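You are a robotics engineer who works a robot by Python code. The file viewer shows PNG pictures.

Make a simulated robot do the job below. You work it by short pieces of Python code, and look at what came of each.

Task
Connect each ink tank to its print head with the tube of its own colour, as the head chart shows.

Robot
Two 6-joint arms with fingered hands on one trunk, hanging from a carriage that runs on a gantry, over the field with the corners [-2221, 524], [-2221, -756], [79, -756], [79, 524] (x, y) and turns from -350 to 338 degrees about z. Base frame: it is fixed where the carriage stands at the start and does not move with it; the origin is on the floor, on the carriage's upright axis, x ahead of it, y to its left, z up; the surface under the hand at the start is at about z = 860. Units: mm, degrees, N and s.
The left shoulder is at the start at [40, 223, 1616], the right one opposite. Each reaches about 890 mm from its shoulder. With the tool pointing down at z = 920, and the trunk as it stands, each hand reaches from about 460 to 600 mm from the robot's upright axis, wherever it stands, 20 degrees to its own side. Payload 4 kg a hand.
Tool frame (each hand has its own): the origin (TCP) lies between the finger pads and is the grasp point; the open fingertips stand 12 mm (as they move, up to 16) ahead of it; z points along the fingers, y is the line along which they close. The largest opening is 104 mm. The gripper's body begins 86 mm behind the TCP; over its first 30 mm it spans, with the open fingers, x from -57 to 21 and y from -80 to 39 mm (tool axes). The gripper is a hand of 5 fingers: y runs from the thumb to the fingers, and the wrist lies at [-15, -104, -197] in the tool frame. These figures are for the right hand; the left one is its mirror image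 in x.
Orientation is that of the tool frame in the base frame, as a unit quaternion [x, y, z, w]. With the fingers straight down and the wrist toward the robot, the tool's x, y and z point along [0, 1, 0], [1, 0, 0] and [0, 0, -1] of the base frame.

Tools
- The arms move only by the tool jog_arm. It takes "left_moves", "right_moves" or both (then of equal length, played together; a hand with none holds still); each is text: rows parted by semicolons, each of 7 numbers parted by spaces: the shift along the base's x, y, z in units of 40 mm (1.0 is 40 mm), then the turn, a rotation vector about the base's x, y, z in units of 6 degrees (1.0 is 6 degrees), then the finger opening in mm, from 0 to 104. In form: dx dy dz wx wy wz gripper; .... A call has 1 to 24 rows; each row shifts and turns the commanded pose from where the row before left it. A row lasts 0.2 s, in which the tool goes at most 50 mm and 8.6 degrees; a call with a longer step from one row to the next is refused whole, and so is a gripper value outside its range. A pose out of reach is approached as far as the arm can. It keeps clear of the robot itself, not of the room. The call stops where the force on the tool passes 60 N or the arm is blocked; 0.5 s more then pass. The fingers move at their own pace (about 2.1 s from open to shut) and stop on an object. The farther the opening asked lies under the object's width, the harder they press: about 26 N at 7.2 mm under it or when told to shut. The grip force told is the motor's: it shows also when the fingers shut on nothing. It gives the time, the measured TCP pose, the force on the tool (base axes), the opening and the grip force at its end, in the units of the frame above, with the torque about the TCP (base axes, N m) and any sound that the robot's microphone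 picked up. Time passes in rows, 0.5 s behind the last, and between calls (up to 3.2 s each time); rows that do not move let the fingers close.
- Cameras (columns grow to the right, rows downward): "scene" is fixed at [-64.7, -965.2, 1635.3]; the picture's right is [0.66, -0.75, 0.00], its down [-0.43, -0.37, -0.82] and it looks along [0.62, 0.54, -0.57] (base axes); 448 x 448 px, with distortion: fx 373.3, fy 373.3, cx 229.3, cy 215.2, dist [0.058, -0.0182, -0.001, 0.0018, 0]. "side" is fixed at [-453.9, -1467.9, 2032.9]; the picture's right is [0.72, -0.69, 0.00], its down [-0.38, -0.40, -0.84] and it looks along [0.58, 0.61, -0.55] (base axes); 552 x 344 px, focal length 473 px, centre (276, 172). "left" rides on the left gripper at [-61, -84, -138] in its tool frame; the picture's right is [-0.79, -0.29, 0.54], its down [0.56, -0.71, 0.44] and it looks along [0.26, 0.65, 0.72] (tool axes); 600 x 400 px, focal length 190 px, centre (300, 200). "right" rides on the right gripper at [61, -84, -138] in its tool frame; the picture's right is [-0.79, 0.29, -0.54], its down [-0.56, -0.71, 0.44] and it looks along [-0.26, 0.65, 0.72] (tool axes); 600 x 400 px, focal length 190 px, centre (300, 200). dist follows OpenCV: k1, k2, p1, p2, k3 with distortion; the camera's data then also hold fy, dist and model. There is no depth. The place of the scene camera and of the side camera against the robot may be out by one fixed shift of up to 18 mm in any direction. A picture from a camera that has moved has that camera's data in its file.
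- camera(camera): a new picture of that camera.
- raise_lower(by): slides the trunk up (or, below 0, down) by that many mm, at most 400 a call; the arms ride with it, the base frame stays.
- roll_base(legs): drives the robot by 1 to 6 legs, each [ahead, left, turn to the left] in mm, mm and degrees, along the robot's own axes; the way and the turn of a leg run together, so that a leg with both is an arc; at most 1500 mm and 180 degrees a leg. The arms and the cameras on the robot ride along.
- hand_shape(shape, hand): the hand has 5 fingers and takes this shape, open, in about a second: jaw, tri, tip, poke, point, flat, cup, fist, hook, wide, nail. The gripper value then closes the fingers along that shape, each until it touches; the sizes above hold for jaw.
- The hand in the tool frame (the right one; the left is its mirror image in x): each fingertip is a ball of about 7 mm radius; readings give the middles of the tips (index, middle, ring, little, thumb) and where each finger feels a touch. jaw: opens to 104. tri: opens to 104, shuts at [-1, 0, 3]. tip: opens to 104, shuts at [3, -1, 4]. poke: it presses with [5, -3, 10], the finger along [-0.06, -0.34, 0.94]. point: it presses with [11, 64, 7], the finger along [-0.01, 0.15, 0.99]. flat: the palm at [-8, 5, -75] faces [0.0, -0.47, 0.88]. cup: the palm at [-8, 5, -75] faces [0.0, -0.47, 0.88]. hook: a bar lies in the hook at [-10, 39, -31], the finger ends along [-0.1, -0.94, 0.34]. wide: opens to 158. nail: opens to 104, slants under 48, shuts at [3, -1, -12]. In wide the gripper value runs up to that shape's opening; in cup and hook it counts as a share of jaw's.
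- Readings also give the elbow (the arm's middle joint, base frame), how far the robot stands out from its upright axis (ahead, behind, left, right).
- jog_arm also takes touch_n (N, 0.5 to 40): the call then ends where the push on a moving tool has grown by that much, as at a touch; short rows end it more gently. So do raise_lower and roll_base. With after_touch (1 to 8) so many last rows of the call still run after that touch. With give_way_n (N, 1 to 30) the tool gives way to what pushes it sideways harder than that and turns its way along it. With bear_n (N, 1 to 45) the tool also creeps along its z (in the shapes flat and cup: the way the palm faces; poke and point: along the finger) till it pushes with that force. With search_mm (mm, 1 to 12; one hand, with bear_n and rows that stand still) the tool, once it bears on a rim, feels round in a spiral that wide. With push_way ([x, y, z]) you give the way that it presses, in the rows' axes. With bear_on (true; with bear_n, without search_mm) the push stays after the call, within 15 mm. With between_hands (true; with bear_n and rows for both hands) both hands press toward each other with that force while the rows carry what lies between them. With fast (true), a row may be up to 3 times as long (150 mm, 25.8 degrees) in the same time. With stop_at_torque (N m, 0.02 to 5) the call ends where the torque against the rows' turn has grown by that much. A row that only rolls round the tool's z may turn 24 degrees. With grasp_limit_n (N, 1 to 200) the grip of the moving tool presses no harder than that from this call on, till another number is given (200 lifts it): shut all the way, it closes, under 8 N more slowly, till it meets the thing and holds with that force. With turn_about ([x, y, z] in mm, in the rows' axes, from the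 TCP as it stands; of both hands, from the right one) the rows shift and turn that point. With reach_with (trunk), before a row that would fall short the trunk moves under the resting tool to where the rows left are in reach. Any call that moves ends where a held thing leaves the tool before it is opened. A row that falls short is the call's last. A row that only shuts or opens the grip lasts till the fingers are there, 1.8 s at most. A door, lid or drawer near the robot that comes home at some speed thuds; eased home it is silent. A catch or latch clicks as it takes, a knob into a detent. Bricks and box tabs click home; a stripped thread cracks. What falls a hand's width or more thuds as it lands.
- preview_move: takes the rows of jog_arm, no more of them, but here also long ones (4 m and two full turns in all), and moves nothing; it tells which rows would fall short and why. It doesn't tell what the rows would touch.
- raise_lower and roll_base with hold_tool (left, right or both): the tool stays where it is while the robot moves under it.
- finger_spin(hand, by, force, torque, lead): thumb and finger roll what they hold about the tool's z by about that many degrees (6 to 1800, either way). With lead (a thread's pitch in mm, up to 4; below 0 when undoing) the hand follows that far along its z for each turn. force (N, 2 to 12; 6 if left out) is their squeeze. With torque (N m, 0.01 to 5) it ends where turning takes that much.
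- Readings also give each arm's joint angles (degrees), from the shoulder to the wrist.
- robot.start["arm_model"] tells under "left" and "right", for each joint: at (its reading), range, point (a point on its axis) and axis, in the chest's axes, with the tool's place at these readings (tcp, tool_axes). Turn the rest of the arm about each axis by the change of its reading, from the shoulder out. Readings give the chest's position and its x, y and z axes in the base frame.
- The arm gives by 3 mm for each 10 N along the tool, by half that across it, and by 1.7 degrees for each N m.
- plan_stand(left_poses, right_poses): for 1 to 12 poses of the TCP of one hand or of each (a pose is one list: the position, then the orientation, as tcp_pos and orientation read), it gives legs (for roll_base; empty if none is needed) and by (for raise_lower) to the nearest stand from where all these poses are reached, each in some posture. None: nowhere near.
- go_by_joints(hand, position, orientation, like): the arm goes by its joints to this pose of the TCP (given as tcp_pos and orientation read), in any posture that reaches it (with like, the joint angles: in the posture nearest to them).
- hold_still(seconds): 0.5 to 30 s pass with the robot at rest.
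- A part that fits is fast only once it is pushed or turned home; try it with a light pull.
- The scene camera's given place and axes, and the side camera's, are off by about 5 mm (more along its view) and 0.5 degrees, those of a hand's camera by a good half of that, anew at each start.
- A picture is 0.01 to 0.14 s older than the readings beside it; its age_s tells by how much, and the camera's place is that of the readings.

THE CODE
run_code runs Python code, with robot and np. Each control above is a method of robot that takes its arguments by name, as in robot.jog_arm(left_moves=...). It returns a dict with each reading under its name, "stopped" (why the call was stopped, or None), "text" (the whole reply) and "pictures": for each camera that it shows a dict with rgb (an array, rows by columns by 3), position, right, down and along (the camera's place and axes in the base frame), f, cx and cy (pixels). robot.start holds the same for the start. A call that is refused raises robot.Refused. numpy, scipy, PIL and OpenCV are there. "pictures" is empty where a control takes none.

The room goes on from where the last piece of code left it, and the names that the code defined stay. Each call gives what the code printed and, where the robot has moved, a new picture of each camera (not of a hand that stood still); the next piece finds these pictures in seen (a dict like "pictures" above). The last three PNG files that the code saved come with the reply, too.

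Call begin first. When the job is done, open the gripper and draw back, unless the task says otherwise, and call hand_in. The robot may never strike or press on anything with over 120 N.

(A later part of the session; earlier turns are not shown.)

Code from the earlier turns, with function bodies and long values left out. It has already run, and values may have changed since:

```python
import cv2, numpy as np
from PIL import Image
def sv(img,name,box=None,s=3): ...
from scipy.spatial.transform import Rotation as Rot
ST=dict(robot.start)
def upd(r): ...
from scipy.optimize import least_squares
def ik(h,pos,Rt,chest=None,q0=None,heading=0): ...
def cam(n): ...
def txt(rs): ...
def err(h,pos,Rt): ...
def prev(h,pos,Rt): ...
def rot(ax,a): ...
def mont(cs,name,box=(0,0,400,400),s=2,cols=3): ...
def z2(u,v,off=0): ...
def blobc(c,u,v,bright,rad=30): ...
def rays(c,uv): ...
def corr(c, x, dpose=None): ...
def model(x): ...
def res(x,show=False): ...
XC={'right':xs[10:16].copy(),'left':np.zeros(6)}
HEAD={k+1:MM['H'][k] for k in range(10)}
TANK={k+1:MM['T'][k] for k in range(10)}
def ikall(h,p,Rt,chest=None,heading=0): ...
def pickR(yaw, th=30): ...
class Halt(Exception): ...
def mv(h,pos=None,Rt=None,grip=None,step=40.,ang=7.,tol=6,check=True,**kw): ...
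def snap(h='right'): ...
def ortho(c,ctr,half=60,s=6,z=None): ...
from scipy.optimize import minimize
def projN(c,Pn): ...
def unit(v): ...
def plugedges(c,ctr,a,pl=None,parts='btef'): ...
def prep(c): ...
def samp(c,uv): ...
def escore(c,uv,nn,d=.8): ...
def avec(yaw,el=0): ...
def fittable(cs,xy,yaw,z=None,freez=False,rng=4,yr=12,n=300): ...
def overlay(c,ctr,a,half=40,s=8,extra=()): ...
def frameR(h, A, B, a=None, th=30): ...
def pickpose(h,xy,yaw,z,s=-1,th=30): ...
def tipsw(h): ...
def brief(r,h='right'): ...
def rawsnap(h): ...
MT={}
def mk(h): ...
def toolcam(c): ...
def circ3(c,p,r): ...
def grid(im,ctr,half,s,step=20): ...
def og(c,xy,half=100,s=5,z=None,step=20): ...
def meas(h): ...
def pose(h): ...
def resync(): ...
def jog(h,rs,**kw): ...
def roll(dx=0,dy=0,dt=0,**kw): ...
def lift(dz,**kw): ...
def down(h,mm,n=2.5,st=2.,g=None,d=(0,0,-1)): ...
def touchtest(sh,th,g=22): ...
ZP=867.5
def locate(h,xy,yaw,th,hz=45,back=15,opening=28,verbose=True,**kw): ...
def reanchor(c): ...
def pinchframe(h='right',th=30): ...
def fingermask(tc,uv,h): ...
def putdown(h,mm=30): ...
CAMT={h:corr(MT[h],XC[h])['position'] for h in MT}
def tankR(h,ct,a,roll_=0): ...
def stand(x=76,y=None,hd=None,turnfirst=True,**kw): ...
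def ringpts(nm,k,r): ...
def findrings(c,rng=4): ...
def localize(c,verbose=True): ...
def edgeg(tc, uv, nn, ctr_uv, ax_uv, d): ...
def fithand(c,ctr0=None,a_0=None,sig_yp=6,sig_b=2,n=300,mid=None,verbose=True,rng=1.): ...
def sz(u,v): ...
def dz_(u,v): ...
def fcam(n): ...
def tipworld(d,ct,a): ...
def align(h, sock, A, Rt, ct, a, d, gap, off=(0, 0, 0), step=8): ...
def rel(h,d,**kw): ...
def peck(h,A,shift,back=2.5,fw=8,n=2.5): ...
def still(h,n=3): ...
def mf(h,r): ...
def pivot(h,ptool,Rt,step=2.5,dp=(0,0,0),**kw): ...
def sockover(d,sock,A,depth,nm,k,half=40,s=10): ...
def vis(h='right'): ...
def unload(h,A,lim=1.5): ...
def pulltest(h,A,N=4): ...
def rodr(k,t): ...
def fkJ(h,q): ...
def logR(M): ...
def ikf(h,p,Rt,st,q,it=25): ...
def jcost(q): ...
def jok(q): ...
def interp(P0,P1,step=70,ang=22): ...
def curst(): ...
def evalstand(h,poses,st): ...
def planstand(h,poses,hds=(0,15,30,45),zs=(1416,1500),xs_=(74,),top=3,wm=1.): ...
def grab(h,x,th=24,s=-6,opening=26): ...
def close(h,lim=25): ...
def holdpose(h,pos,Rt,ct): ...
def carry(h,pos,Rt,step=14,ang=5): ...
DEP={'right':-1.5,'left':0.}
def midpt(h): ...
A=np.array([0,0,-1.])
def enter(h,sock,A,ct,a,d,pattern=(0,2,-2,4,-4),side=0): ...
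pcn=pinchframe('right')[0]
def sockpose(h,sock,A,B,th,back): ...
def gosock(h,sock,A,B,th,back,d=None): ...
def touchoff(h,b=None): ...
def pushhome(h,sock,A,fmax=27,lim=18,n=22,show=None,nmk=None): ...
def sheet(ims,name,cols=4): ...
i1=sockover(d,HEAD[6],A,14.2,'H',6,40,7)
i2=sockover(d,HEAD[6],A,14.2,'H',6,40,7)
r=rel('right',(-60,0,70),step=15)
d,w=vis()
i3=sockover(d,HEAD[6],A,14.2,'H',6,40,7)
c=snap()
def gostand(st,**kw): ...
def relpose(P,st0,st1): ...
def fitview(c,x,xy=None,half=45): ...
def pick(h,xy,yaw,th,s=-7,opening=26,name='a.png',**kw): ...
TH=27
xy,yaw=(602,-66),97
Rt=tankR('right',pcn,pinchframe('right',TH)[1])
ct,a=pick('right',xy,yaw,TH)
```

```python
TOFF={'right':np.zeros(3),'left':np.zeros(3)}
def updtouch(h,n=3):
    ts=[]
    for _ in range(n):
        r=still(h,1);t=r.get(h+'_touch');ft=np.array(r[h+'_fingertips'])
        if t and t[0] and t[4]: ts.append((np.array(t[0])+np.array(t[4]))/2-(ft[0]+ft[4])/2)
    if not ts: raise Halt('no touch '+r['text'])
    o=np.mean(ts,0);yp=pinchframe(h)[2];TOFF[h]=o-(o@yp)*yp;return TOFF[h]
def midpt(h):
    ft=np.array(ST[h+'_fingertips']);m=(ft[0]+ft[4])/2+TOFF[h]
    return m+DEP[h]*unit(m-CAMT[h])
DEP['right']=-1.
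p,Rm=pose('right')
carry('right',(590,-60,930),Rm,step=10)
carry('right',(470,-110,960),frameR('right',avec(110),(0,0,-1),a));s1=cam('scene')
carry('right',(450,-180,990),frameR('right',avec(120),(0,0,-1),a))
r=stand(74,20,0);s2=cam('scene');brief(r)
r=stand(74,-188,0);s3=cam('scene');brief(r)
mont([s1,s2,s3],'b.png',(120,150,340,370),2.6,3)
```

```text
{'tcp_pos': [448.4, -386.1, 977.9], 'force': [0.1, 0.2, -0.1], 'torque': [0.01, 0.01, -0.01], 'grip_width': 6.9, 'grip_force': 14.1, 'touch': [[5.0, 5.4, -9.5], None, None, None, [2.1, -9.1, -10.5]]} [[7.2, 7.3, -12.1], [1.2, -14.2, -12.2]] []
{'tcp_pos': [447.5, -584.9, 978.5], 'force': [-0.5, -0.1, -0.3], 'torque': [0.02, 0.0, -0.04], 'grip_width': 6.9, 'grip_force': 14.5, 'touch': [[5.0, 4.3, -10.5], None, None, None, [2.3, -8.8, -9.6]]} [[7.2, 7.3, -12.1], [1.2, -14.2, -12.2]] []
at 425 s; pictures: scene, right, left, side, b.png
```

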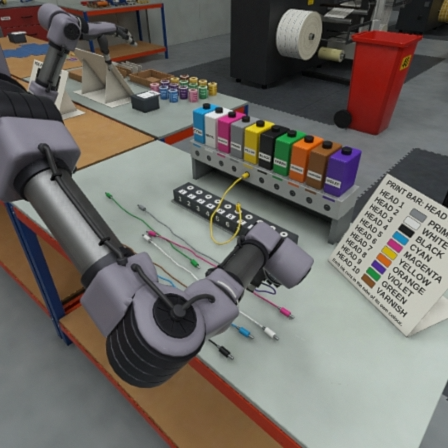

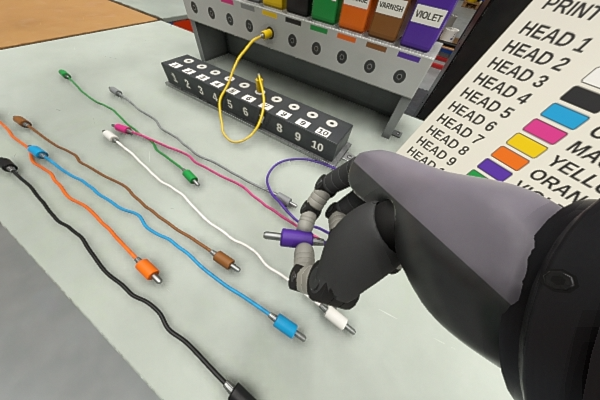

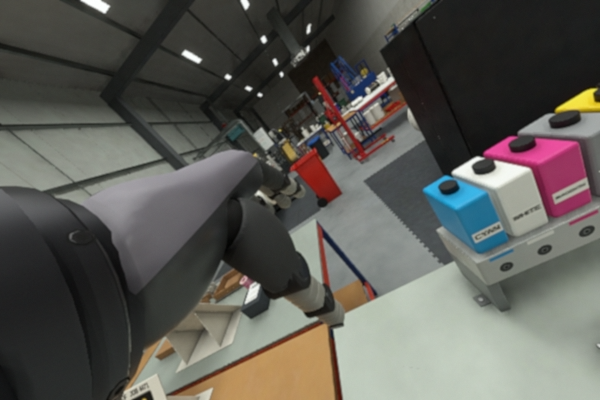

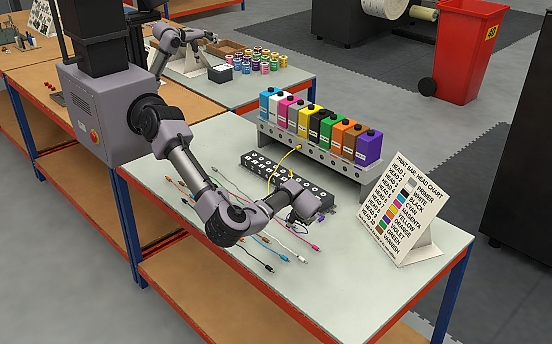

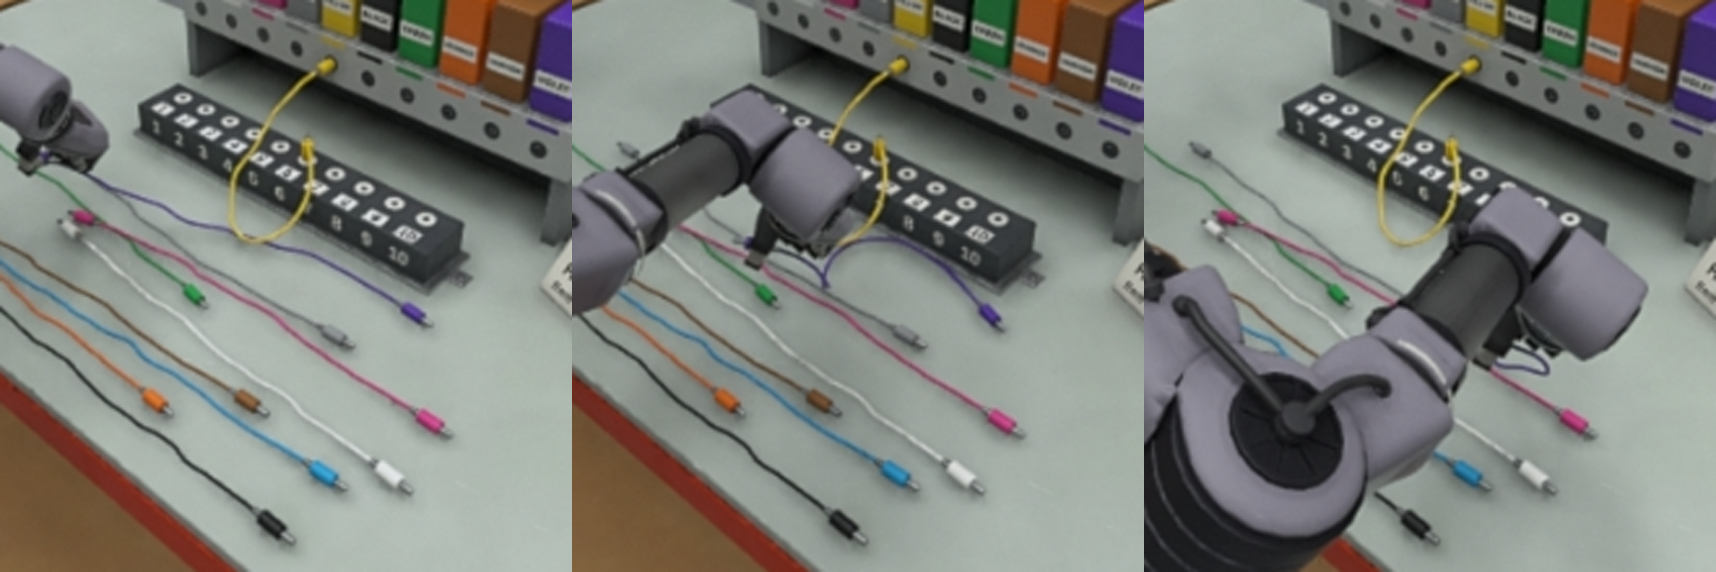

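```python
AX_=np.array([1.,0,0])
def refit(h,ct,a,sig_yp=4,rng=.7):
    c=reanchor(snap(h));ct,a=fithand(c,ct,a,sig_yp=sig_yp,sig_b=.4,rng=rng);d,_=localize(c);return ct,a,d
def wview(d,ct,a,nm,k,half=40,s=6):
    p,Rm=d.get('vpose',d['pose']);return overlay(d,p+Rm@ct,Rm@a,half,s,[ringpts(nm,k,4)[::4],ringpts(nm,k,11)[::2]])
def pretank(h,k,ct,a):
    Rt=tankR(h,ct,a)
    carry(h,TANK[k]+[-150,0,55],Rt)
    carry(h,TANK[k]+[-75,0,12],Rt,step=12)
    carry(h,TANK[k]+[-58,0,0],Rt,step=10);print('toff',updtouch(h))
    ct,a,d=refit(h,ct,a,6,1);i1=wview(d,ct,a,'T',k)
    align(h,TANK[k],AX_,tankR(h,ct,a),ct,a,d,8)
    ct,a,d=refit(h,ct,a,2,.4);t,aw=tipworld(d,ct,a);print('tip-sock',t-TANK[k],np.round(aw,3).tolist(),'cam',d['position'],ST[h+'_joint angles'])
    Image.fromarray(np.hstack([i1,wview(d,ct,a,'T',k)])).save('a.png')
    return ct,a,d
p,Rm=pose('right');carry('right',(500,-600,1020),frameR('right',avec(80),(0,0,-1),a))
stand(74,-200,20)
ct,a,d=pretank('right',10,ct,a)
```

```text
toff [-0.8  0.2  2.1]
inhand ctr [ 8.2 -4.  -8.7] a [0.866, -0.184, 0.465] tip [31.8 -9.   4. ] s 4.8 score 5.16 yaw 2.1 theta 27.1
rings H9 T9 T10  rms 0.03 tcp shift [ 0.7  0.7 -0.7] rot [0.03, 0.02, -0.03]
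inhand ctr [ 8.2 -4.1 -8.7] a [0.867, -0.183, 0.464] tip [31.8 -9.1  4. ] s 4.9 score 4.99 yaw 2.2 theta 27.0
localize: only 1 rings
tip-sock [-8.8 -0.9  0.8] [1.0, -0.0, 0.002] cam [ 805.5 -563.8 1154.7] [26.7, 31.2, 0.0, 65.6, 12.4, -81.8, 122.6]
at 439 s; pictures: scene, right, left, side, a.png
```

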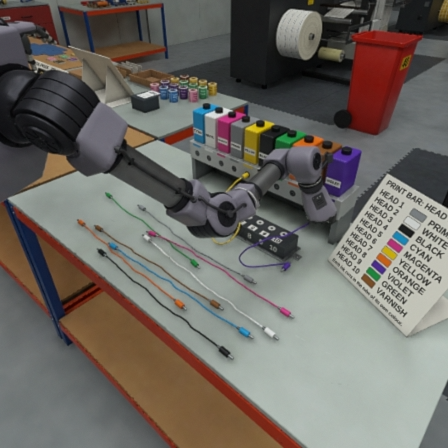

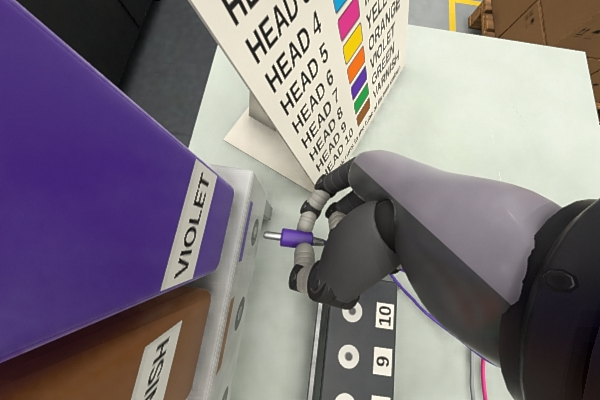

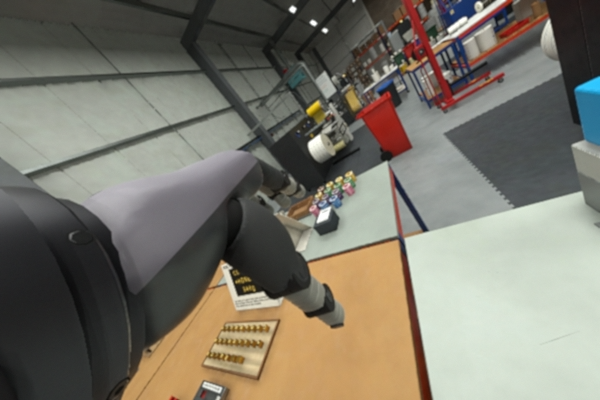

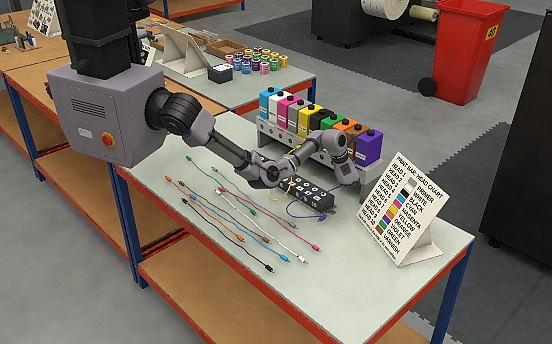

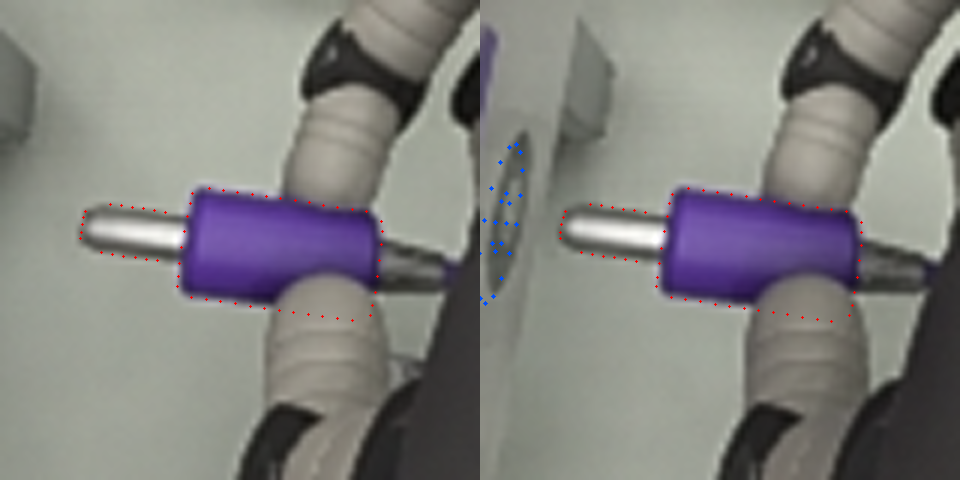

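```python
OFFS={'right':np.array([.7,.7,-.7]),'left':np.zeros(3)}
def findrings(c,rng=4):
    out=[];L=prep(c);e_=.8 if c['hand']=='right' else 1.2
    for nm,D_,r,sg in(('H',HEAD,11.5,1),('T',TANK,11.,-1)):
        n=np.array([0,0,1.]) if nm=='H' else np.array([-1.,0,0])
        for k,p in D_.items():
            v=c['position']-p
            if (-v)@c['along']<30 or unit(v)@n<.13: continue
            uv=projN(c,ringpts(nm,k,r))
            if uv.min()<rng+2 or uv[:,0].max()>597-rng or uv[:,1].max()>397-rng: continue
            t=np.roll(uv,-1,0)-np.roll(uv,1,0);t/=np.linalg.norm(t,axis=1,keepdims=True);nn=np.c_[-t[:,1],t[:,0]]
            if ((uv-uv.mean(0))*nn).sum()<0: nn=-nn
            if np.min(np.abs(((uv-uv.mean(0))*nn).sum(1)))<2*e_: continue
            def g(d): return sg*(samp(c,uv+d-e_*nn)[:,0]-samp(c,uv+d+e_*nn)[:,0])
            gs=np.arange(-rng,rng+.1,1.);best=max(((np.mean(np.clip(g(np.array([i,j])),-20,30)),i,j) for i in gs for j in gs))
            s=minimize(lambda d:-np.mean(np.clip(g(d),-10,70)),best[1:],method='Nelder-Mead',options=dict(initial_simplex=np.array(best[1:])+np.array([[0,0],[.5,0],[0,.5]]),xatol=.02,fatol=.01))
            gg=g(s.x)
            if np.percentile(gg,20)>(12 if nm=='H' else 6): out.append((nm,k,projN(c,p)[0]+s.x))
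    return out
def localize(c,verbose=True,rng=4):
    h=c['hand'];x0=np.r_[0,0,0,OFFS[h]];rs=findrings(corr(c,np.zeros(6),x0),rng);rms=0;x=x0
    if rs:
        Pw=np.array([(HEAD if nm=='H' else TANK)[k] for nm,k,_ in rs]);U=np.array([u for _,_,u in rs])
        def f(x):
            d=corr(c,np.zeros(6),x);return np.r_[((projN(d,Pw)-U)/.2).ravel(),x[:3]/.25,(x[3:]-x0[3:])/1.5]
        x=least_squares(f,x0,loss='cauchy',f_scale=2.).x
        rms=np.sqrt(np.mean((projN(corr(c,np.zeros(6),x),Pw)-U)**2))
    d=corr(c,np.zeros(6),x)
    t=corr(MT[h],XC[h]);Mt=np.array([t['right'],t['down'],t['along']]).T;Mw=np.array([d['right'],d['down'],d['along']]).T
    Rm=Mw@Mt.T;p=d['position']-Rm@t['position'];d['vpose']=(p,Rm);d['nr']=len(rs)
    if len(rs)>=2 and rms<.5: OFFS[h]=.3*OFFS[h]+.7*(p-c['pose'][0])
    if verbose:print('rings',''.join('%s%d '%r[:2] for r in rs),'rms %.2f'%rms,'tcp shift',p-c['pose'][0],'rot',np.round(x[:3],2).tolist())
    return d,p-c['pose'][0]
def vis(h='right',verbose=False):
    c=snap(h);c['pose']=meas(h);c=reanchor(c);d,_=localize(c,verbose);p,Rm=d['vpose'];ft=np.array(ST[h+'_fingertips'])
    return d,p+Rm@((ft[0]+ft[4])/2+TOFF[h])
def enter(h,sock,A,ct,a,d,pattern=(0,2.2,-2.2,4.4,-4.4),side=0):
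    t,aw=tipworld(d,ct,a);e=t-sock;gap=-(e@A);lat=e-(e@A)*A
    w=sock-d['position'];w=unit(w-(w@A)*A);s_=np.cross(A,w)
    rel(h,-lat+A*(gap-3.5)+side*s_,step=5)
    cur=0;pz=pose(h)[0]@A
    for o in pattern:
        if o!=cur: rel(h,w*(o-cur));cur=o
        r=down(h,12,3.5,st=1.,d=A);dep=meas(h)[0]@A-pz-3.5
        print('try',o,'depth %.1f'%dep,r[h+'_force'],bool(r['stopped']))
        if dep>3.6 or not r['stopped']: return True
        rel(h,-A*(pose(h)[0]@A-pz))
    return False
def steer(h,sock,A,adv,F=None):
    d,w=vis(h);v=unit(w-d['position']);e=w+DEP[h]*v-sock;back=-(e@A);e=e-(e@A)*A
    return d,e,back
def pivotup(h,sock,A,deg):
    r=jog(h,[[0,0,0,0,0,0,0]]*3,grasp_limit_n=3)
    ft=np.array(ST[h+'_fingertips']);pm=(ft[0]+ft[4])/2+TOFF[h];yq=unit(ft[0]-ft[4]);p,Rm=pose(h);m=1 if h=='right' else -1
    ya=Rm@yq;ya=unit(ya-(ya@A)*A)
    r=pivot(h,pm,Rot.from_rotvec(m*ya*np.radians(deg)).as_matrix()@Rm,step=2.5);print('pivoted; toff',updtouch(h),mf(h,ST))
def pushhome(h,sock,A,fmax=26,lim=18,n=22,show=None,nmk=None,until=None):
    r=jog(h,[[0,0,0,0,0,0,0]]*2,grasp_limit_n=lim);F=mf(h,r);log=[];home=False
    for i in range(n):
        d,e,back=steer(h,sock,A,0)
        if show is not None: show.append(sockover(d,sock,A,7,*nmk,30,5))
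        Fl=F-(F@A)*A;lat=np.clip(-.7*e+.15*Fl,-1.2,1.2)
        adv=1.8 if (np.linalg.norm(e)<2.2 or -F@A<5) else .5
        log.append('%.0fN(%.1f) b%.1f e%.1f'%(-F@A,np.linalg.norm(Fl),back,np.linalg.norm(e)))
        if until and -F@A>until:break
        if -F@A>fmax or (np.linalg.norm(e)>4.5 and i>3):break
        r=jog(h,[[*((adv*A+lat)/40),0,0,0,0]]+[[0,0,0,0,0,0,0]]*3);F=mf(h,r)
        if 'snap' in r['text']: home=True;break
        if 'heard' in r['text'] or r['stopped']:break
    print(' | '.join(log),'-> F',F,'home',home)
    return home
def insert(h,nm,k,ct,a,d,piv,**kw):
    sock=(HEAD if nm=='H' else TANK)[k];A=np.array([0,0,-1.]) if nm=='H' else AX_
    sh=[]
    if not enter(h,sock,A,ct,a,d,**kw):
        d,w=vis(h);Image.fromarray(sockover(d,sock,A,0,nm,k,40,8)).save('a.png');raise Halt('no hole')
    home=pushhome(h,sock,A,show=sh,nmk=(nm,k),until=4.5,n=5,lim=15);sh=sh[-1:]
    if not home:
        if piv: pivotup(h,sock,A,piv)
        s2=[];home=pushhome(h,sock,A,show=s2,nmk=(nm,k));sh+=[s2[0],s2[-1]]
    d,w=vis(h);sh.append(sockover(d,sock,A,14.2,nm,k,30,5));sheet(sh,'a.png')
    return home
ct,a,d=refit('right',ct,a,2,.4);print(tipworld(d,ct,a)[0]-TANK[10])
home=insert('right','T',10,ct,a,d,14)
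```

```text
inhand ctr [ 8.2 -4.  -8.6] a [0.867, -0.182, 0.463] tip [31.8 -9.   4. ] s 4.9 score 4.98 yaw 2.2 theta 27.0
rings H9 T9 T10  rms 0.02 tcp shift [ 1.2  1.8 -0.5] rot [0.09, -0.05, -0.12]
[-7.7  0.8  0.2]
try 0 depth 1.6 [-0.8, -0.1, 0.9] True
try 2.2 depth 5.6 [-0.4, -0.6, -0.2] True
1N(0.5) b28.0 e3.5 | 3N(0.8) b28.2 e2.7 | 3N(1.7) b25.7 e1.5 | 5N(2.3) b24.5 e0.6 -> F [-4.6 -1.  -2.1] home False
pivoted; toff [-0.3  0.   2.9] [-3.  -0.4 -0.4]
!! heard: snap
3N(0.8) b21.0 e0.3 | 4N(1.0) b20.2 e0.5 | 7N(1.0) b20.1 e0.7 | 9N(1.0) b18.5 e0.4 | 11N(0.9) b18.9 e0.4 | 10N(2.0) b16.6 e0.5 -> F [-9.4  0.8  0.6] home True
at 460 s; pictures: scene, right, side, a.png
```

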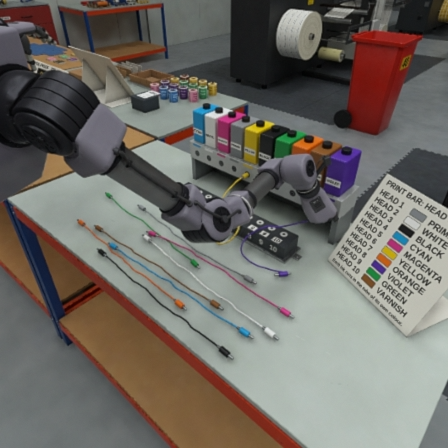

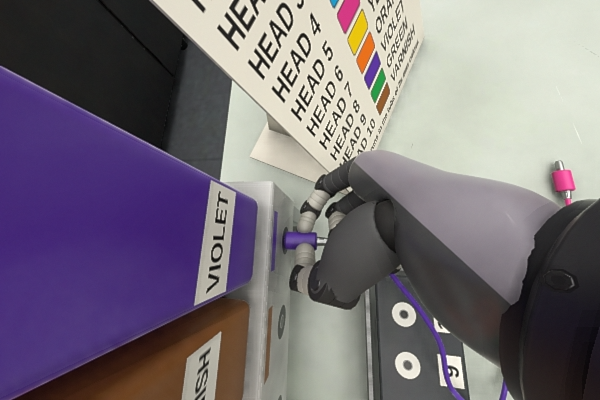

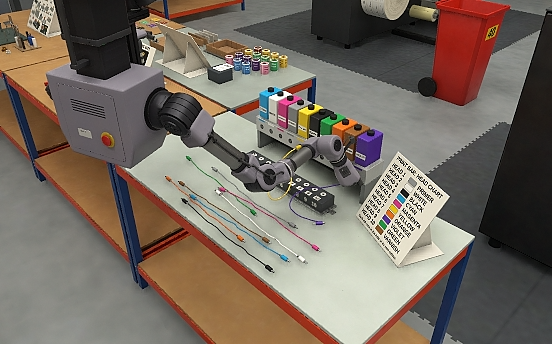

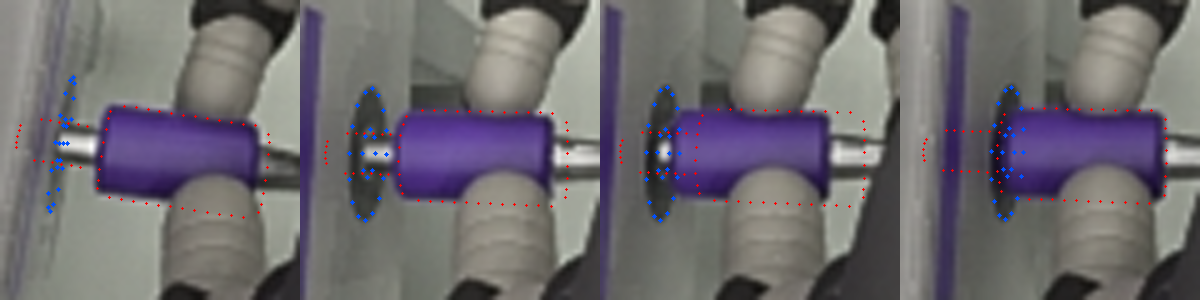

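```python
def release(h,nm,k,th=42,opening=24):
    sock=(HEAD if nm=='H' else TANK)[k];A=np.array([0,0,-1.]) if nm=='H' else AX_
    rel(h,A*1.2);unload(h,A);F=pulltest(h,A,3.5);d,w=vis(h);i1=sockover(d,sock,A,14.2,nm,k,30,5)
    unload(h,A);jog(h,[[0,0,0,0,0,0,opening]])
    p,Rm=pose(h);b_w=Rm@pinchframe(h,th)[3];b_w=unit(b_w-(b_w@A)*A)
    r=rel(h,-b_w*24-A*(10 if nm=='T' else 16),step=6);print('pull',F@A,'after opening',r[h+'_force'],r.get(h+'_touch'))
    if nm=='T': r=rel(h,(-55,0,55),step=14)
    else: r=rel(h,-b_w*25+[0,0,70],step=14)
    print(r[h+'_force'],r.get(h+'_touch'))
    d,w=vis(h);i2=sockover(d,sock,A,14.2,nm,k,30,5);Image.fromarray(np.hstack([i1,i2])).save('a.png')
release('right','T',10)
mv('right',(620,-600,1060),pickR(70,15))
c=reanchor(snap());Image.fromarray(og(c,(620,-500),130,3.5)).save('b.png')
```

```text
pull 4.04 after opening [-0.3, -0.8, -0.3] None
[0.2, 0.1, -1.0] None
Traceback (most recent call last):
  File "code72", line 13, in <module>
    mv('right',(620,-600,1060),pickR(70,15))
    ~~^^^^^^^^^^^^^^^^^^^^^^^^^^^^^^^^^^^^^^
  File "code13", line 11, in mv
    if 'would fall short' in t: raise Halt(t)
                                ^^^^^^^^^^^^^
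Halt: right hand would fall short: row 5, 6, 7, 8, 9, 10 (row 5: the arm can't take that pose from this posture; short by 8.0 mm and 5.0 degrees; the last pose is in reach with the trunk moved by 100.0 mm; with reach_with the robot looks for a place from which the rows are in reach)
right fingertips at the last pose, as now bent (base frame): [[640.0, -603.0, 1075.0], [609.0, -620.0, 1104.0], [600.0, -636.0, 1108.0], [592.0, -651.0, 1110.0], [600.0, -597.0, 1073.0]]
at 470 s; pictures: scene, right, side, a.png
```

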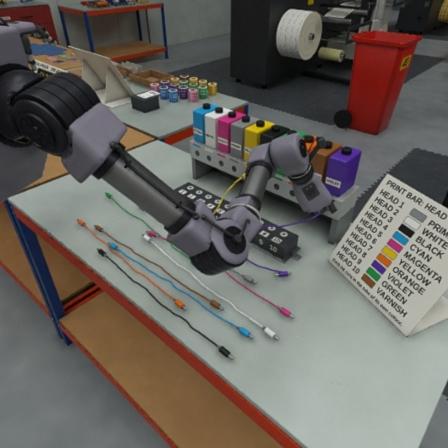

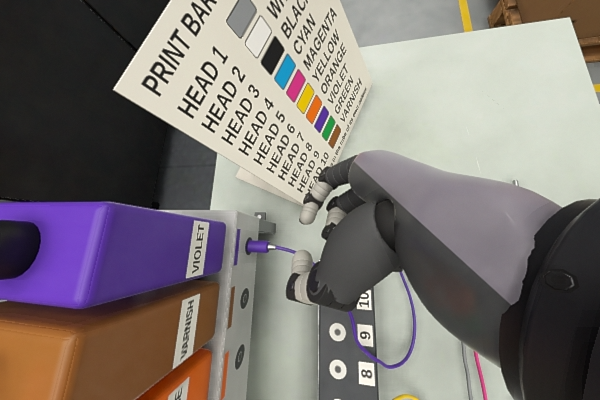

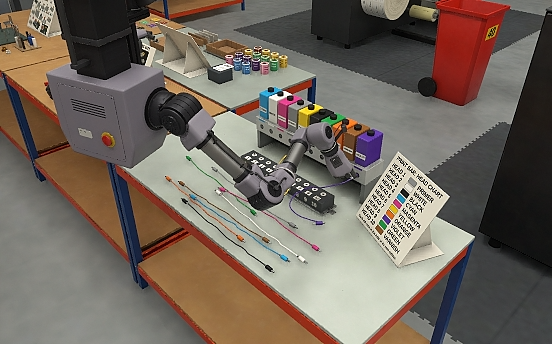

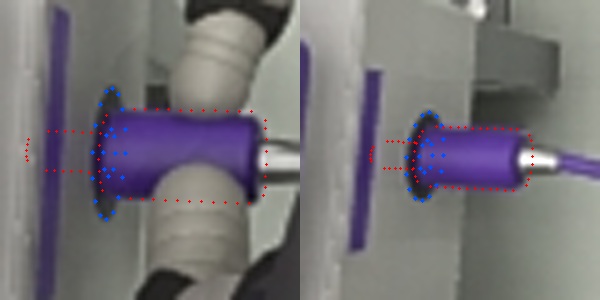

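```python
mv('right',(680,-640,1040),pickR(50,20))
c=reanchor(snap());Image.fromarray(og(c,(620,-520),110,3.5)).save('b.png')
```

```text
Traceback (most recent call last):
  File "code73", line 2, in <module>
    mv('right',(680,-640,1040),pickR(50,20))
    ~~^^^^^^^^^^^^^^^^^^^^^^^^^^^^^^^^^^^^^^
  File "code13", line 11, in mv
    if 'would fall short' in t: raise Halt(t)
                                ^^^^^^^^^^^^^
Halt: right hand would fall short: row 7, 8 (row 7: the arm can't take that pose from this posture; short by 16.0 mm and 11.0 degrees; the last pose is in reach with the trunk moved by 50.0 mm; with reach_with the robot looks for a place from which the rows are in reach)
right fingertips at the last pose, as now bent (base frame): [[697.0, -650.0, 1055.0], [661.0, -658.0, 1081.0], [647.0, -670.0, 1084.0], [634.0, -681.0, 1085.0], [662.0, -631.0, 1053.0]]
at 470 s; pictures: scene, side
```

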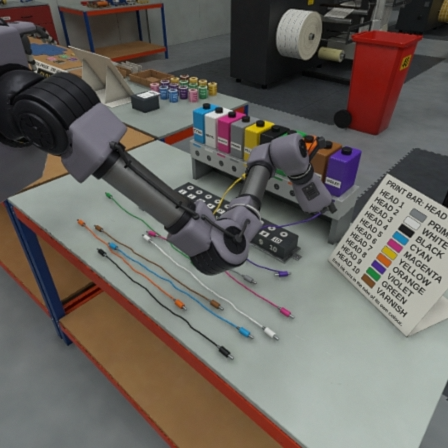

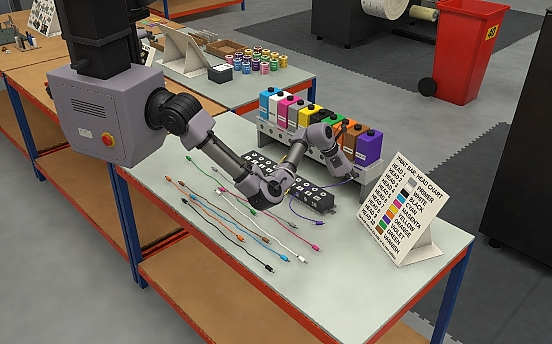

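```python
def orthoF(c,ctr,half,s):
    n=int(2*half*s);g=(np.arange(n)+.5)/s-half
    X=ctr[0]-g[:,None]+0*g[None,:];Y=ctr[1]-g[None,:]+0*g[:,None]
    Q=np.stack([X,Y,0*X+ctr[2]],-1)-c['position'];w=Q@c['along'];x=(Q@c['right'])/w;y=(Q@c['down'])/w
    if 'dist' in c:
        k1,k2,p1,p2,k3=c['dist'];r2=x*x+y*y;f_=1+k1*r2+k2*r2*r2
        x,y=x*f_+2*p1*x*y+p2*(r2+2*x*x),y*f_+p1*(r2+2*y*y)+2*p2*x*y
    return cv2.remap(c['rgb'],(c['cx']+c['f']*x).astype(np.float32),(c['cy']+c['f']*y).astype(np.float32),cv2.INTER_CUBIC)
def ogF(n,xy,half=110,s=3,step=20):
    ctr=(xy[0],xy[1],ZP);return grid(orthoF(fcam(n),ctr,half,s),ctr,half,s,step)
Image.fromarray(np.hstack([ogF('scene',(600,-540),80,4),ogF('side',(600,-540),80,4)])).save('a.png')
```

```text
at 470 s; pictures: a.png
```

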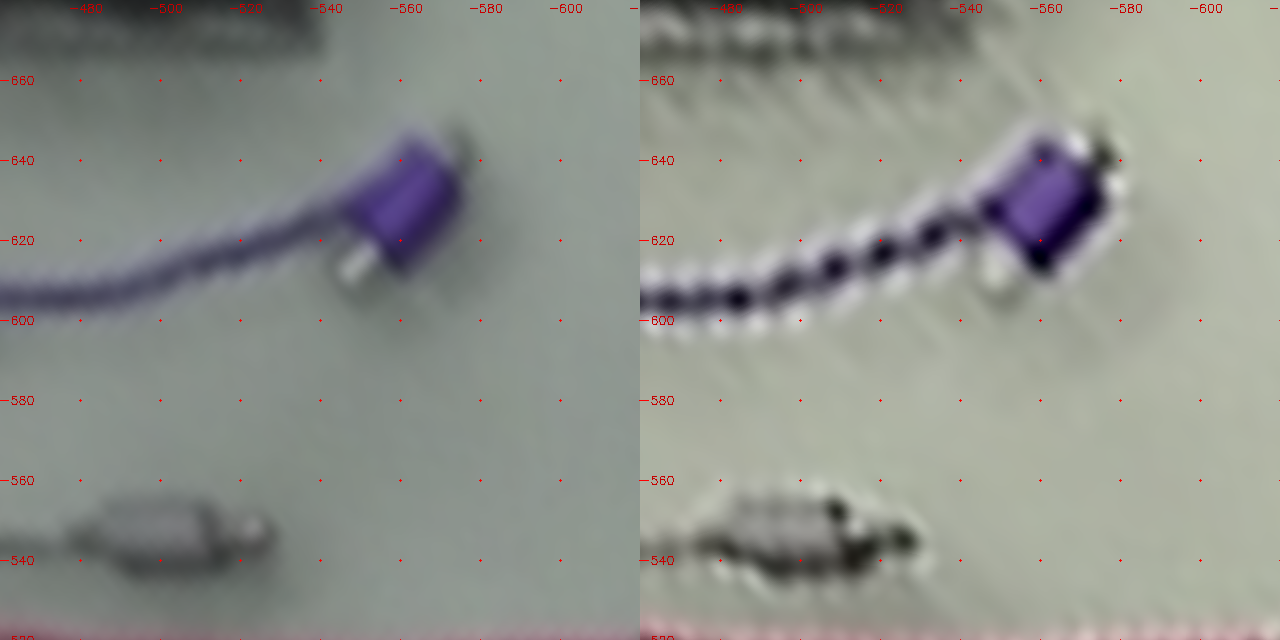

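```python
TH=24;xy,yaw=(628,-561),140
aH=pinchframe('right',TH)[1]
def headpose(h,k,byaw,a,dz=15,dxy=(0,0)):
    Rh=frameR(h,(0,0,-1),avec(byaw),a);return HEAD[k]+[dxy[0],dxy[1],dz]-Rh@pinchframe(h)[0],Rh
for by in(0,-40):
    print(by);planstand('right',[pickpose('right',xy,yaw,ZP+60,s=-24,th=TH),pickpose('right',xy,yaw,ZP,th=TH),pickpose('right',(620,-540),yaw,ZP+130,th=TH),headpose('right',8,by,aH,110,(-40,0)),headpose('right',8,by,aH),headpose('right',8,by,pinchframe('right',42)[1])],hds=(0,15,30,45,60),top=2)
planstand('right',[pickpose('right',xy,yaw,ZP+60,s=-24,th=TH),pickpose('right',xy,yaw,ZP,th=TH)],hds=(0,15,30,45,60))
print(ST['right_joint angles'])
```

```text
0
0.21 [74.0, -248.0, 15.0, 1416.0] [[15, 40, 68, 75, -74, -32], [15, 35, 61, 72, -70, -39], [5, 47, 92, 78, -73, -14], [-5, 19, 109, 53, -29, -97], [4, 18, 85, 83, -26, -131], [8, 16, 87, 55, -40, -96]]
0.33 [74.0, -318.0, 15.0, 1416.0] [[14, 33, 77, 66, -74, -24], [13, 28, 70, 64, -69, -30], [7, 37, 98, 66, -77, -7], [-1, 5, 108, 42, -35, -100], [6, 7, 85, 68, -26, -126], [11, 6, 86, 44, -41, -94]]
-40
0.63 [70.0, -198.0, 20.0, 1416.0] [[10, 50, 61, 89, -71, -40], [11, 44, 53, 85, -68, -47], [-9, 65, 88, 100, -58, -22], [-8, 10, 97, -56, -26, 5], [0, 15, 69, -99, -19, 56], [1, 10, 82, -30, -25, -7]]
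0.98 [74.0, -322.0, 30.0, 1500.0] [[-5, 45, 69, 88, -53, -33], [1, 38, 57, 85, -52, -43], [-20, 55, 95, 84, -44, -11], [-7, 4, 80, -91, -32, 40], [5, 8, 49, -118, -34, 75], [3, 8, 60, -79, -22, 46]]
-0.30 [70.0, -198.0, 20.0, 1416.0] [[10, 50, 61, 89, -71, -40], [11, 44, 53, 85, -68, -47]]
0.07 [74.0, -197.0, 15.0, 1416.0] [[19, 43, 57, 78, -76, -41], [20, 38, 49, 76, -72, -48]]
0.13 [74.0, -197.0, 30.0, 1416.0] [[-17, 66, 65, 119, -54, -46], [-11, 56, 59, 110, -56, -49]]
[8.3, 42.4, 0.0, 95.7, 18.3, -84.9, 145.2]
at 470 s; pictures: none, as the robot has not moved
```

```python
mv('right',(670,-480,1060),pickR(50,25))
gostand((74,-255,15,1416))
mv('right',*pickpose('right',xy,yaw,ZP+120,s=-30,th=TH))
mv('right',*pickpose('right',xy,yaw,ZP+60,s=-40,th=TH))
c=reanchor(snap());Image.fromarray(og(c,xy,50,7,step=10)).save('a.png')
```

```text
at 478 s; pictures: scene, right, left, side, a.png
```

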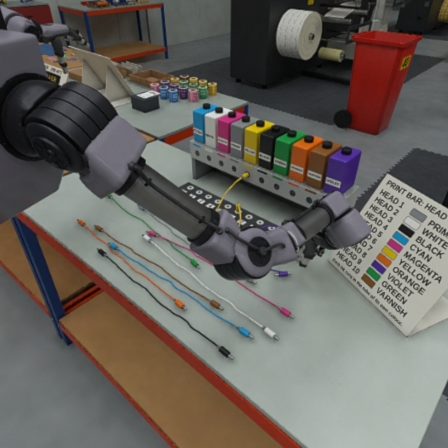

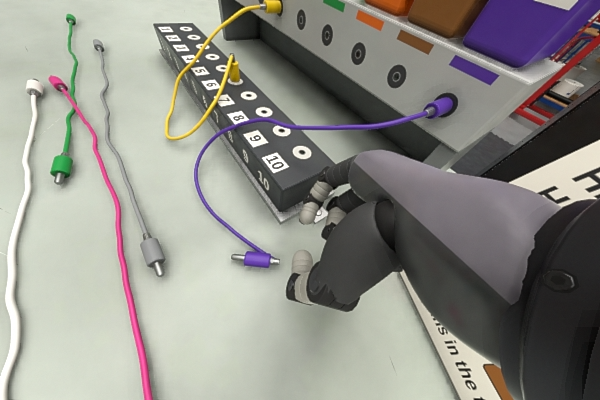

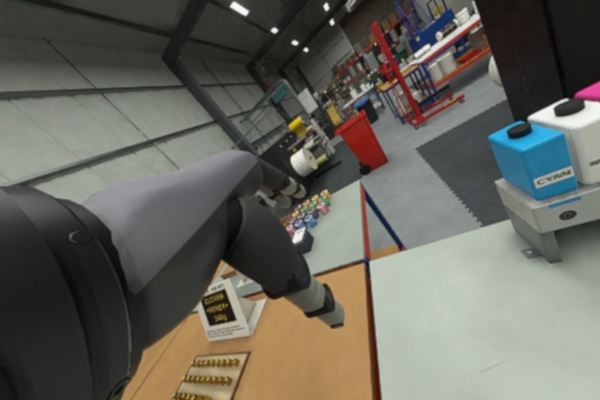

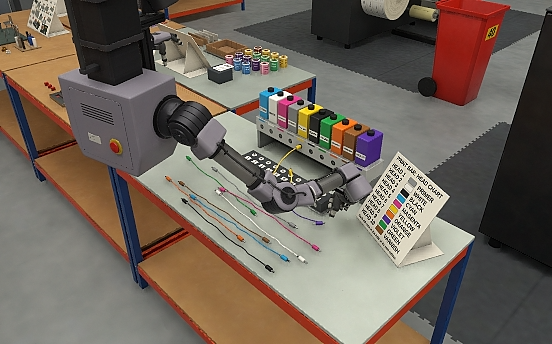

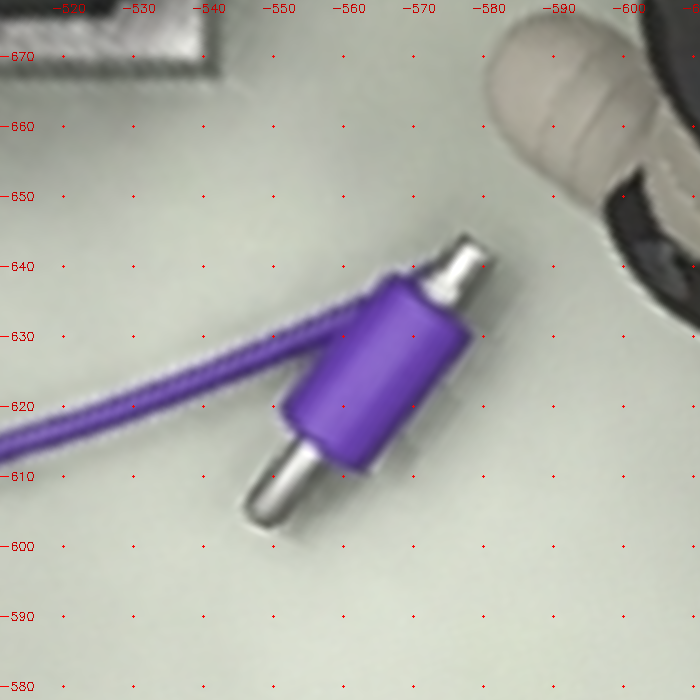

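```python
x,s=fittable([c],(625,-565),144);print(x,s)
T0=15
for yw in(165,180):
    print(yw);planstand('right',[pickpose('right',x[:2],x[2],ZP+40,s=20,th=T0),pickpose('right',x[:2],x[2],ZP,s=20,th=T0),pickpose('right',(590,-600),yw,ZP+20,s=20,th=T0),pickpose('right',(590,-600),yw,ZP+50,s=-24,th=22),pickpose('right',(590,-600),yw,ZP,s=-7,th=22)],hds=(15,30,45,60),top=3)
```

```text
[ 624.8 -564.8  141. ] 5.76905632019043
165
-0.30 [76.0, -255.0, 15.0, 1416.0] [[0, 39, 88, 67, -63, -25], [3, 35, 80, 65, -62, -32], [4, 42, 76, 78, -76, -57], [21, 39, 58, 74, -90, -60], [22, 35, 50, 71, -86, -67]]
0.05 [74.0, -281.0, 15.0, 1416.0] [[1, 35, 89, 62, -65, -23], [3, 31, 81, 61, -63, -30], [4, 39, 79, 75, -76, -54], [20, 37, 62, 72, -89, -56], [20, 33, 55, 70, -85, -62]]
0.17 [74.0, -351.0, 15.0, 1416.0] [[3, 25, 93, 50, -69, -19], [5, 22, 86, 49, -65, -25], [4, 31, 86, 65, -78, -46], [18, 31, 72, 67, -89, -47], [17, 28, 66, 65, -84, -53]]
180
0.16 [76.0, -255.0, 15.0, 1416.0] [[0, 39, 88, 67, -63, -25], [3, 35, 80, 65, -62, -32], [11, 39, 68, 75, -88, -72], [31, 34, 47, 64, -99, -75], [35, 31, 32, 59, -92, -85]]
0.21 [74.0, -281.0, 30.0, 1416.0] [[-33, 64, 98, 85, -28, -13], [-25, 54, 90, 82, -35, -21], [-20, 60, 80, 105, -62, -69], [-2, 55, 67, 96, -82, -65], [1, 49, 60, 91, -81, -72]]
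0.33 [74.0, -351.0, 30.0, 1416.0] [[-24, 51, 103, 63, -40, -1], [-19, 43, 95, 63, -43, -9], [-17, 54, 89, 92, -63, -57], [-1, 50, 77, 90, -80, -55], [0, 45, 71, 85, -79, -61]]
at 478 s; pictures: none, as the robot has not moved
```

```python
ok=grab('right',x,th=T0,s=20,opening=20)
c0=snap()
if ok:
    r=jog('right',[[0,0,0,0,0,0,0]]*6,grasp_limit_n=5,bear_n=3,push_way=[0,0,-1]);brief(r)
    r=jog('right',[[0,0,0,0,0,0,0]]*2+[[0,0,4/40,0,0,0,0]]*3,grasp_limit_n=10);brief(r);c1=snap()
    mont([c0,c1],'a.png',(250,190,370,310),4,2)
```

```text
down: tip heights [10.3 11.6] touch None ok True
{'tcp_pos': [608.5, -552.7, 856.5], 'force': [-2.1, 0.8, 3.2], 'mean force': [-1.15, 0.17, 2.94], 'torque': [-0.01, -0.01, -0.01], 'grip_width': 0.0, 'grip_force': 5.4, 'touch': [[3.2, 0.2, -8.8], None, None, None, [0.9, -5.8, -10.0]]} [[5.9, 3.8, -12.4], [-0.3, -9.1, -12.6]] []
{'tcp_pos': [607.8, -550.4, 866.8], 'force': [-0.4, 0.1, -0.4], 'torque': [0.05, -0.01, 0.01], 'grip_width': 0.0, 'grip_force': 4.5, 'touch': [[3.1, 0.7, -8.3], None, None, None, [2.9, -5.0, -7.6]]} [[5.9, 3.8, -12.4], [-0.9, -10.2, -13.0]] []
at 485 s; pictures: scene, right, side, a.png
```

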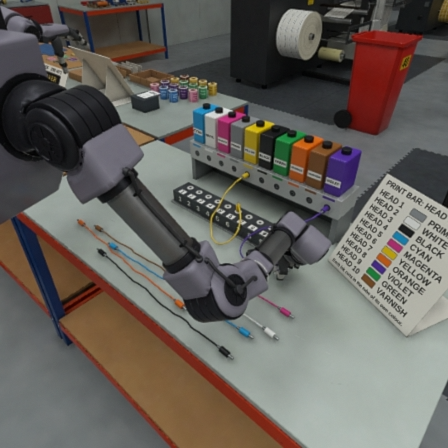

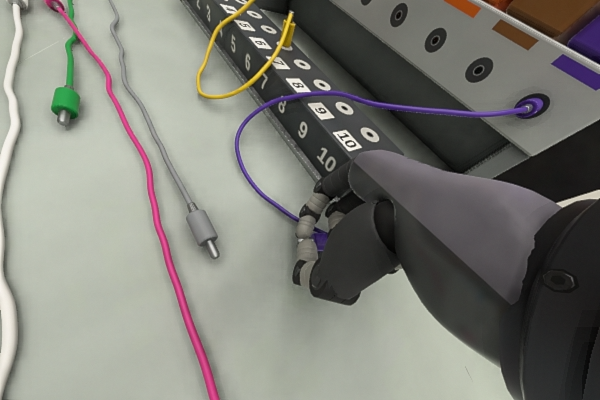

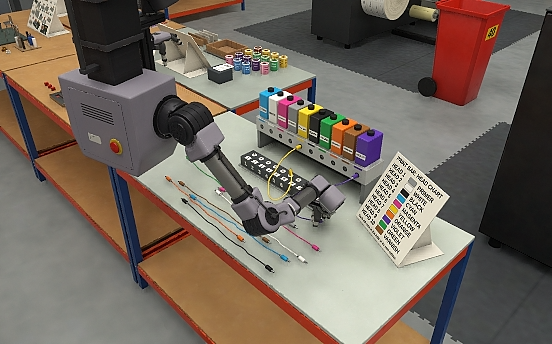

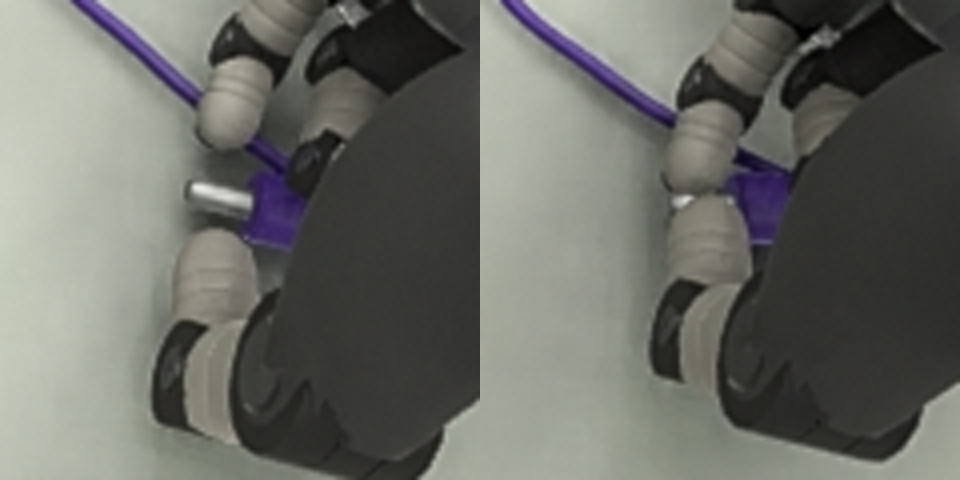

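```python
p,Rt=pickpose('right',(585,-600),178,ZP+9,s=20,th=T0)
r=mv('right',p,Rt,step=6,ang=3);brief(r)
r=down('right',12,1.5);jog('right',[[0,0,0,0,0,0,26]])
rel('right',(0,0,35))
mv('right',*pickpose('right',(585,-600),175,ZP+55,s=-30,th=22))
c=reanchor(snap());Image.fromarray(og(c,(585,-590),55,6,step=10)).save('a.png')
```

```text
{'tcp_pos': [565.5, -598.7, 865.2], 'force': [0.5, -0.2, 0.0], 'torque': [-0.03, -0.02, 0.0], 'grip_width': 0.0, 'grip_force': 3.9, 'touch': [[3.6, 0.5, -8.7], None, None, None, [2.2, -5.5, -7.8]]} [[6.5, 3.8, -11.3], [-0.9, -10.2, -13.0]] []
at 494 s; pictures: scene, right, side, a.png
```

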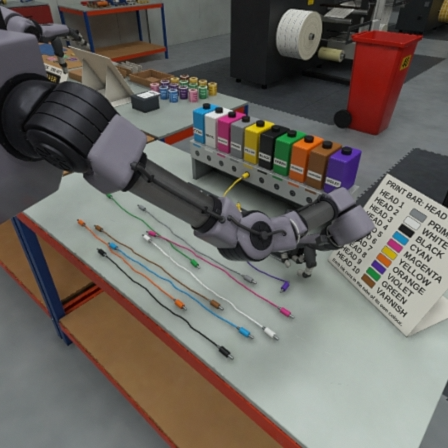

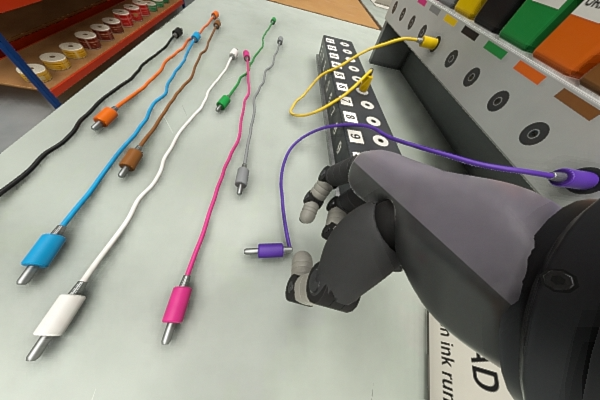

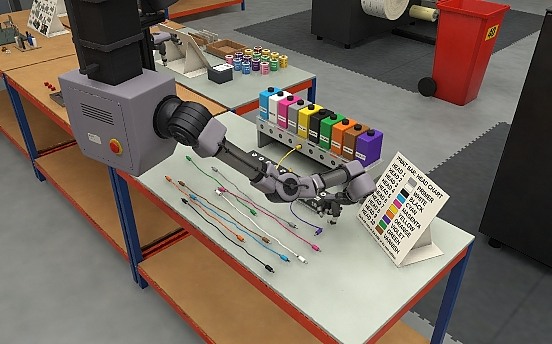

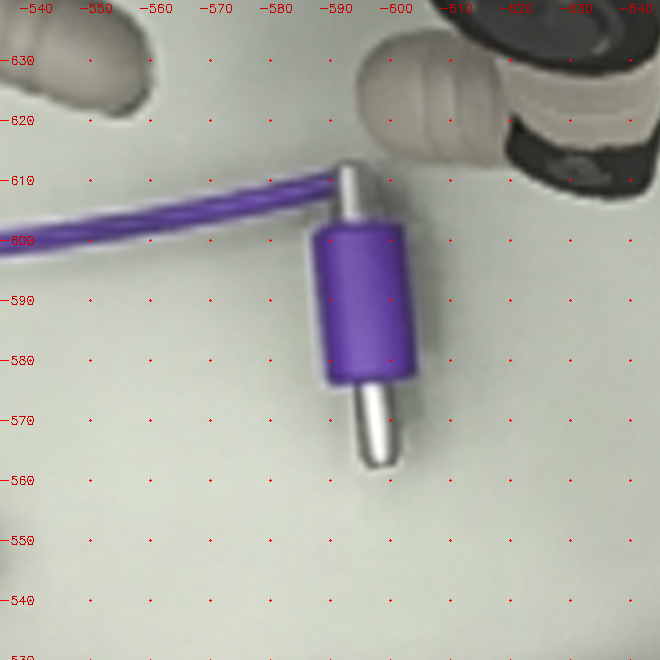

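```python
def pick(h,xy,yaw,th,s=-7,opening=26,name='a.png',hz=55,**kw):
    x,c=locate(h,xy,yaw,th,hz=hz,back=24,opening=opening,**kw)
    ims=[fitview(c,x)]
    if np.hypot(*(x[:2]-np.array(xy)))>7 or abs(x[2]-yaw)>14:
        Image.fromarray(ims[0]).save(name);raise Halt('plug not where expected')
    ok=grab(h,x,th=th,s=s,opening=opening)
    if not ok:
        c=snap(h);Image.fromarray(np.hstack(ims+[overlay(toolcam(c),pinchframe(h)[0],pinchframe(h,th)[1],40,5)])).save(name);raise Halt('not down')
    close(h);print('touch off',updtouch(h));c1=snap(h);ct,a=fithand(c1,a_0=pinchframe(h,th)[1],sig_b=.7)
    Image.fromarray(np.hstack(ims+[overlay(toolcam(c1),ct,a,40,5)])).save(name)
    return ct,a
TH=23
ct,a=pick('right',(589,-596),186,TH,s=-5,opening=24)
p,Rm=pose('right')
carry('right',(590,-590,950),Rm,step=10)
carry('right',(610,-520,1030),frameR('right',avec(110),(0,0,-1),a));s1=cam('scene')
Rh=frameR('right',(0,0,-1),avec(5),a)
carry('right',HEAD[8]+[-60,-10,125],Rh);s2=cam('scene')
carry('right',HEAD[8]+[-5,0,90],Rh);s3=cam('scene')
mont([s1,s2,s3],'b.png',(180,150,350,310),3,3)
```

```text
plug [ 586.3 -597.1  185.8] score 5.58
down: tip heights [8. 9.] touch [[3.0, 16.5, -6.5], None, None, None, [-4.0, -13.6, -5.6]] ok True
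heights at close [6.8 8. ]
{'tcp_pos': [587.3, -595.6, 871.4], 'force': [0.2, -0.4, -0.3], 'mean force': [-0.14, 0.22, -0.1], 'torque': [0.0, 0.02, -0.02], 'grip_width': 8.1, 'grip_force': 11.5, 'touch': [[5.0, 5.0, -11.5], None, None, None, [1.1, -8.9, -11.3]]} [[7.3, 8.6, -11.8], [-0.5, -14.4, -13.2]] []
touch off [-0.7  0.2  1. ]
inhand ctr [  3.3  -2.9 -12. ] a [0.866, -0.299, 0.401] tip [ 26.9 -11.1  -1. ] s 0.2 score 4.58 yaw -4.4 theta 23.1
at 515 s; pictures: scene, right, side, a.png, b.png
```

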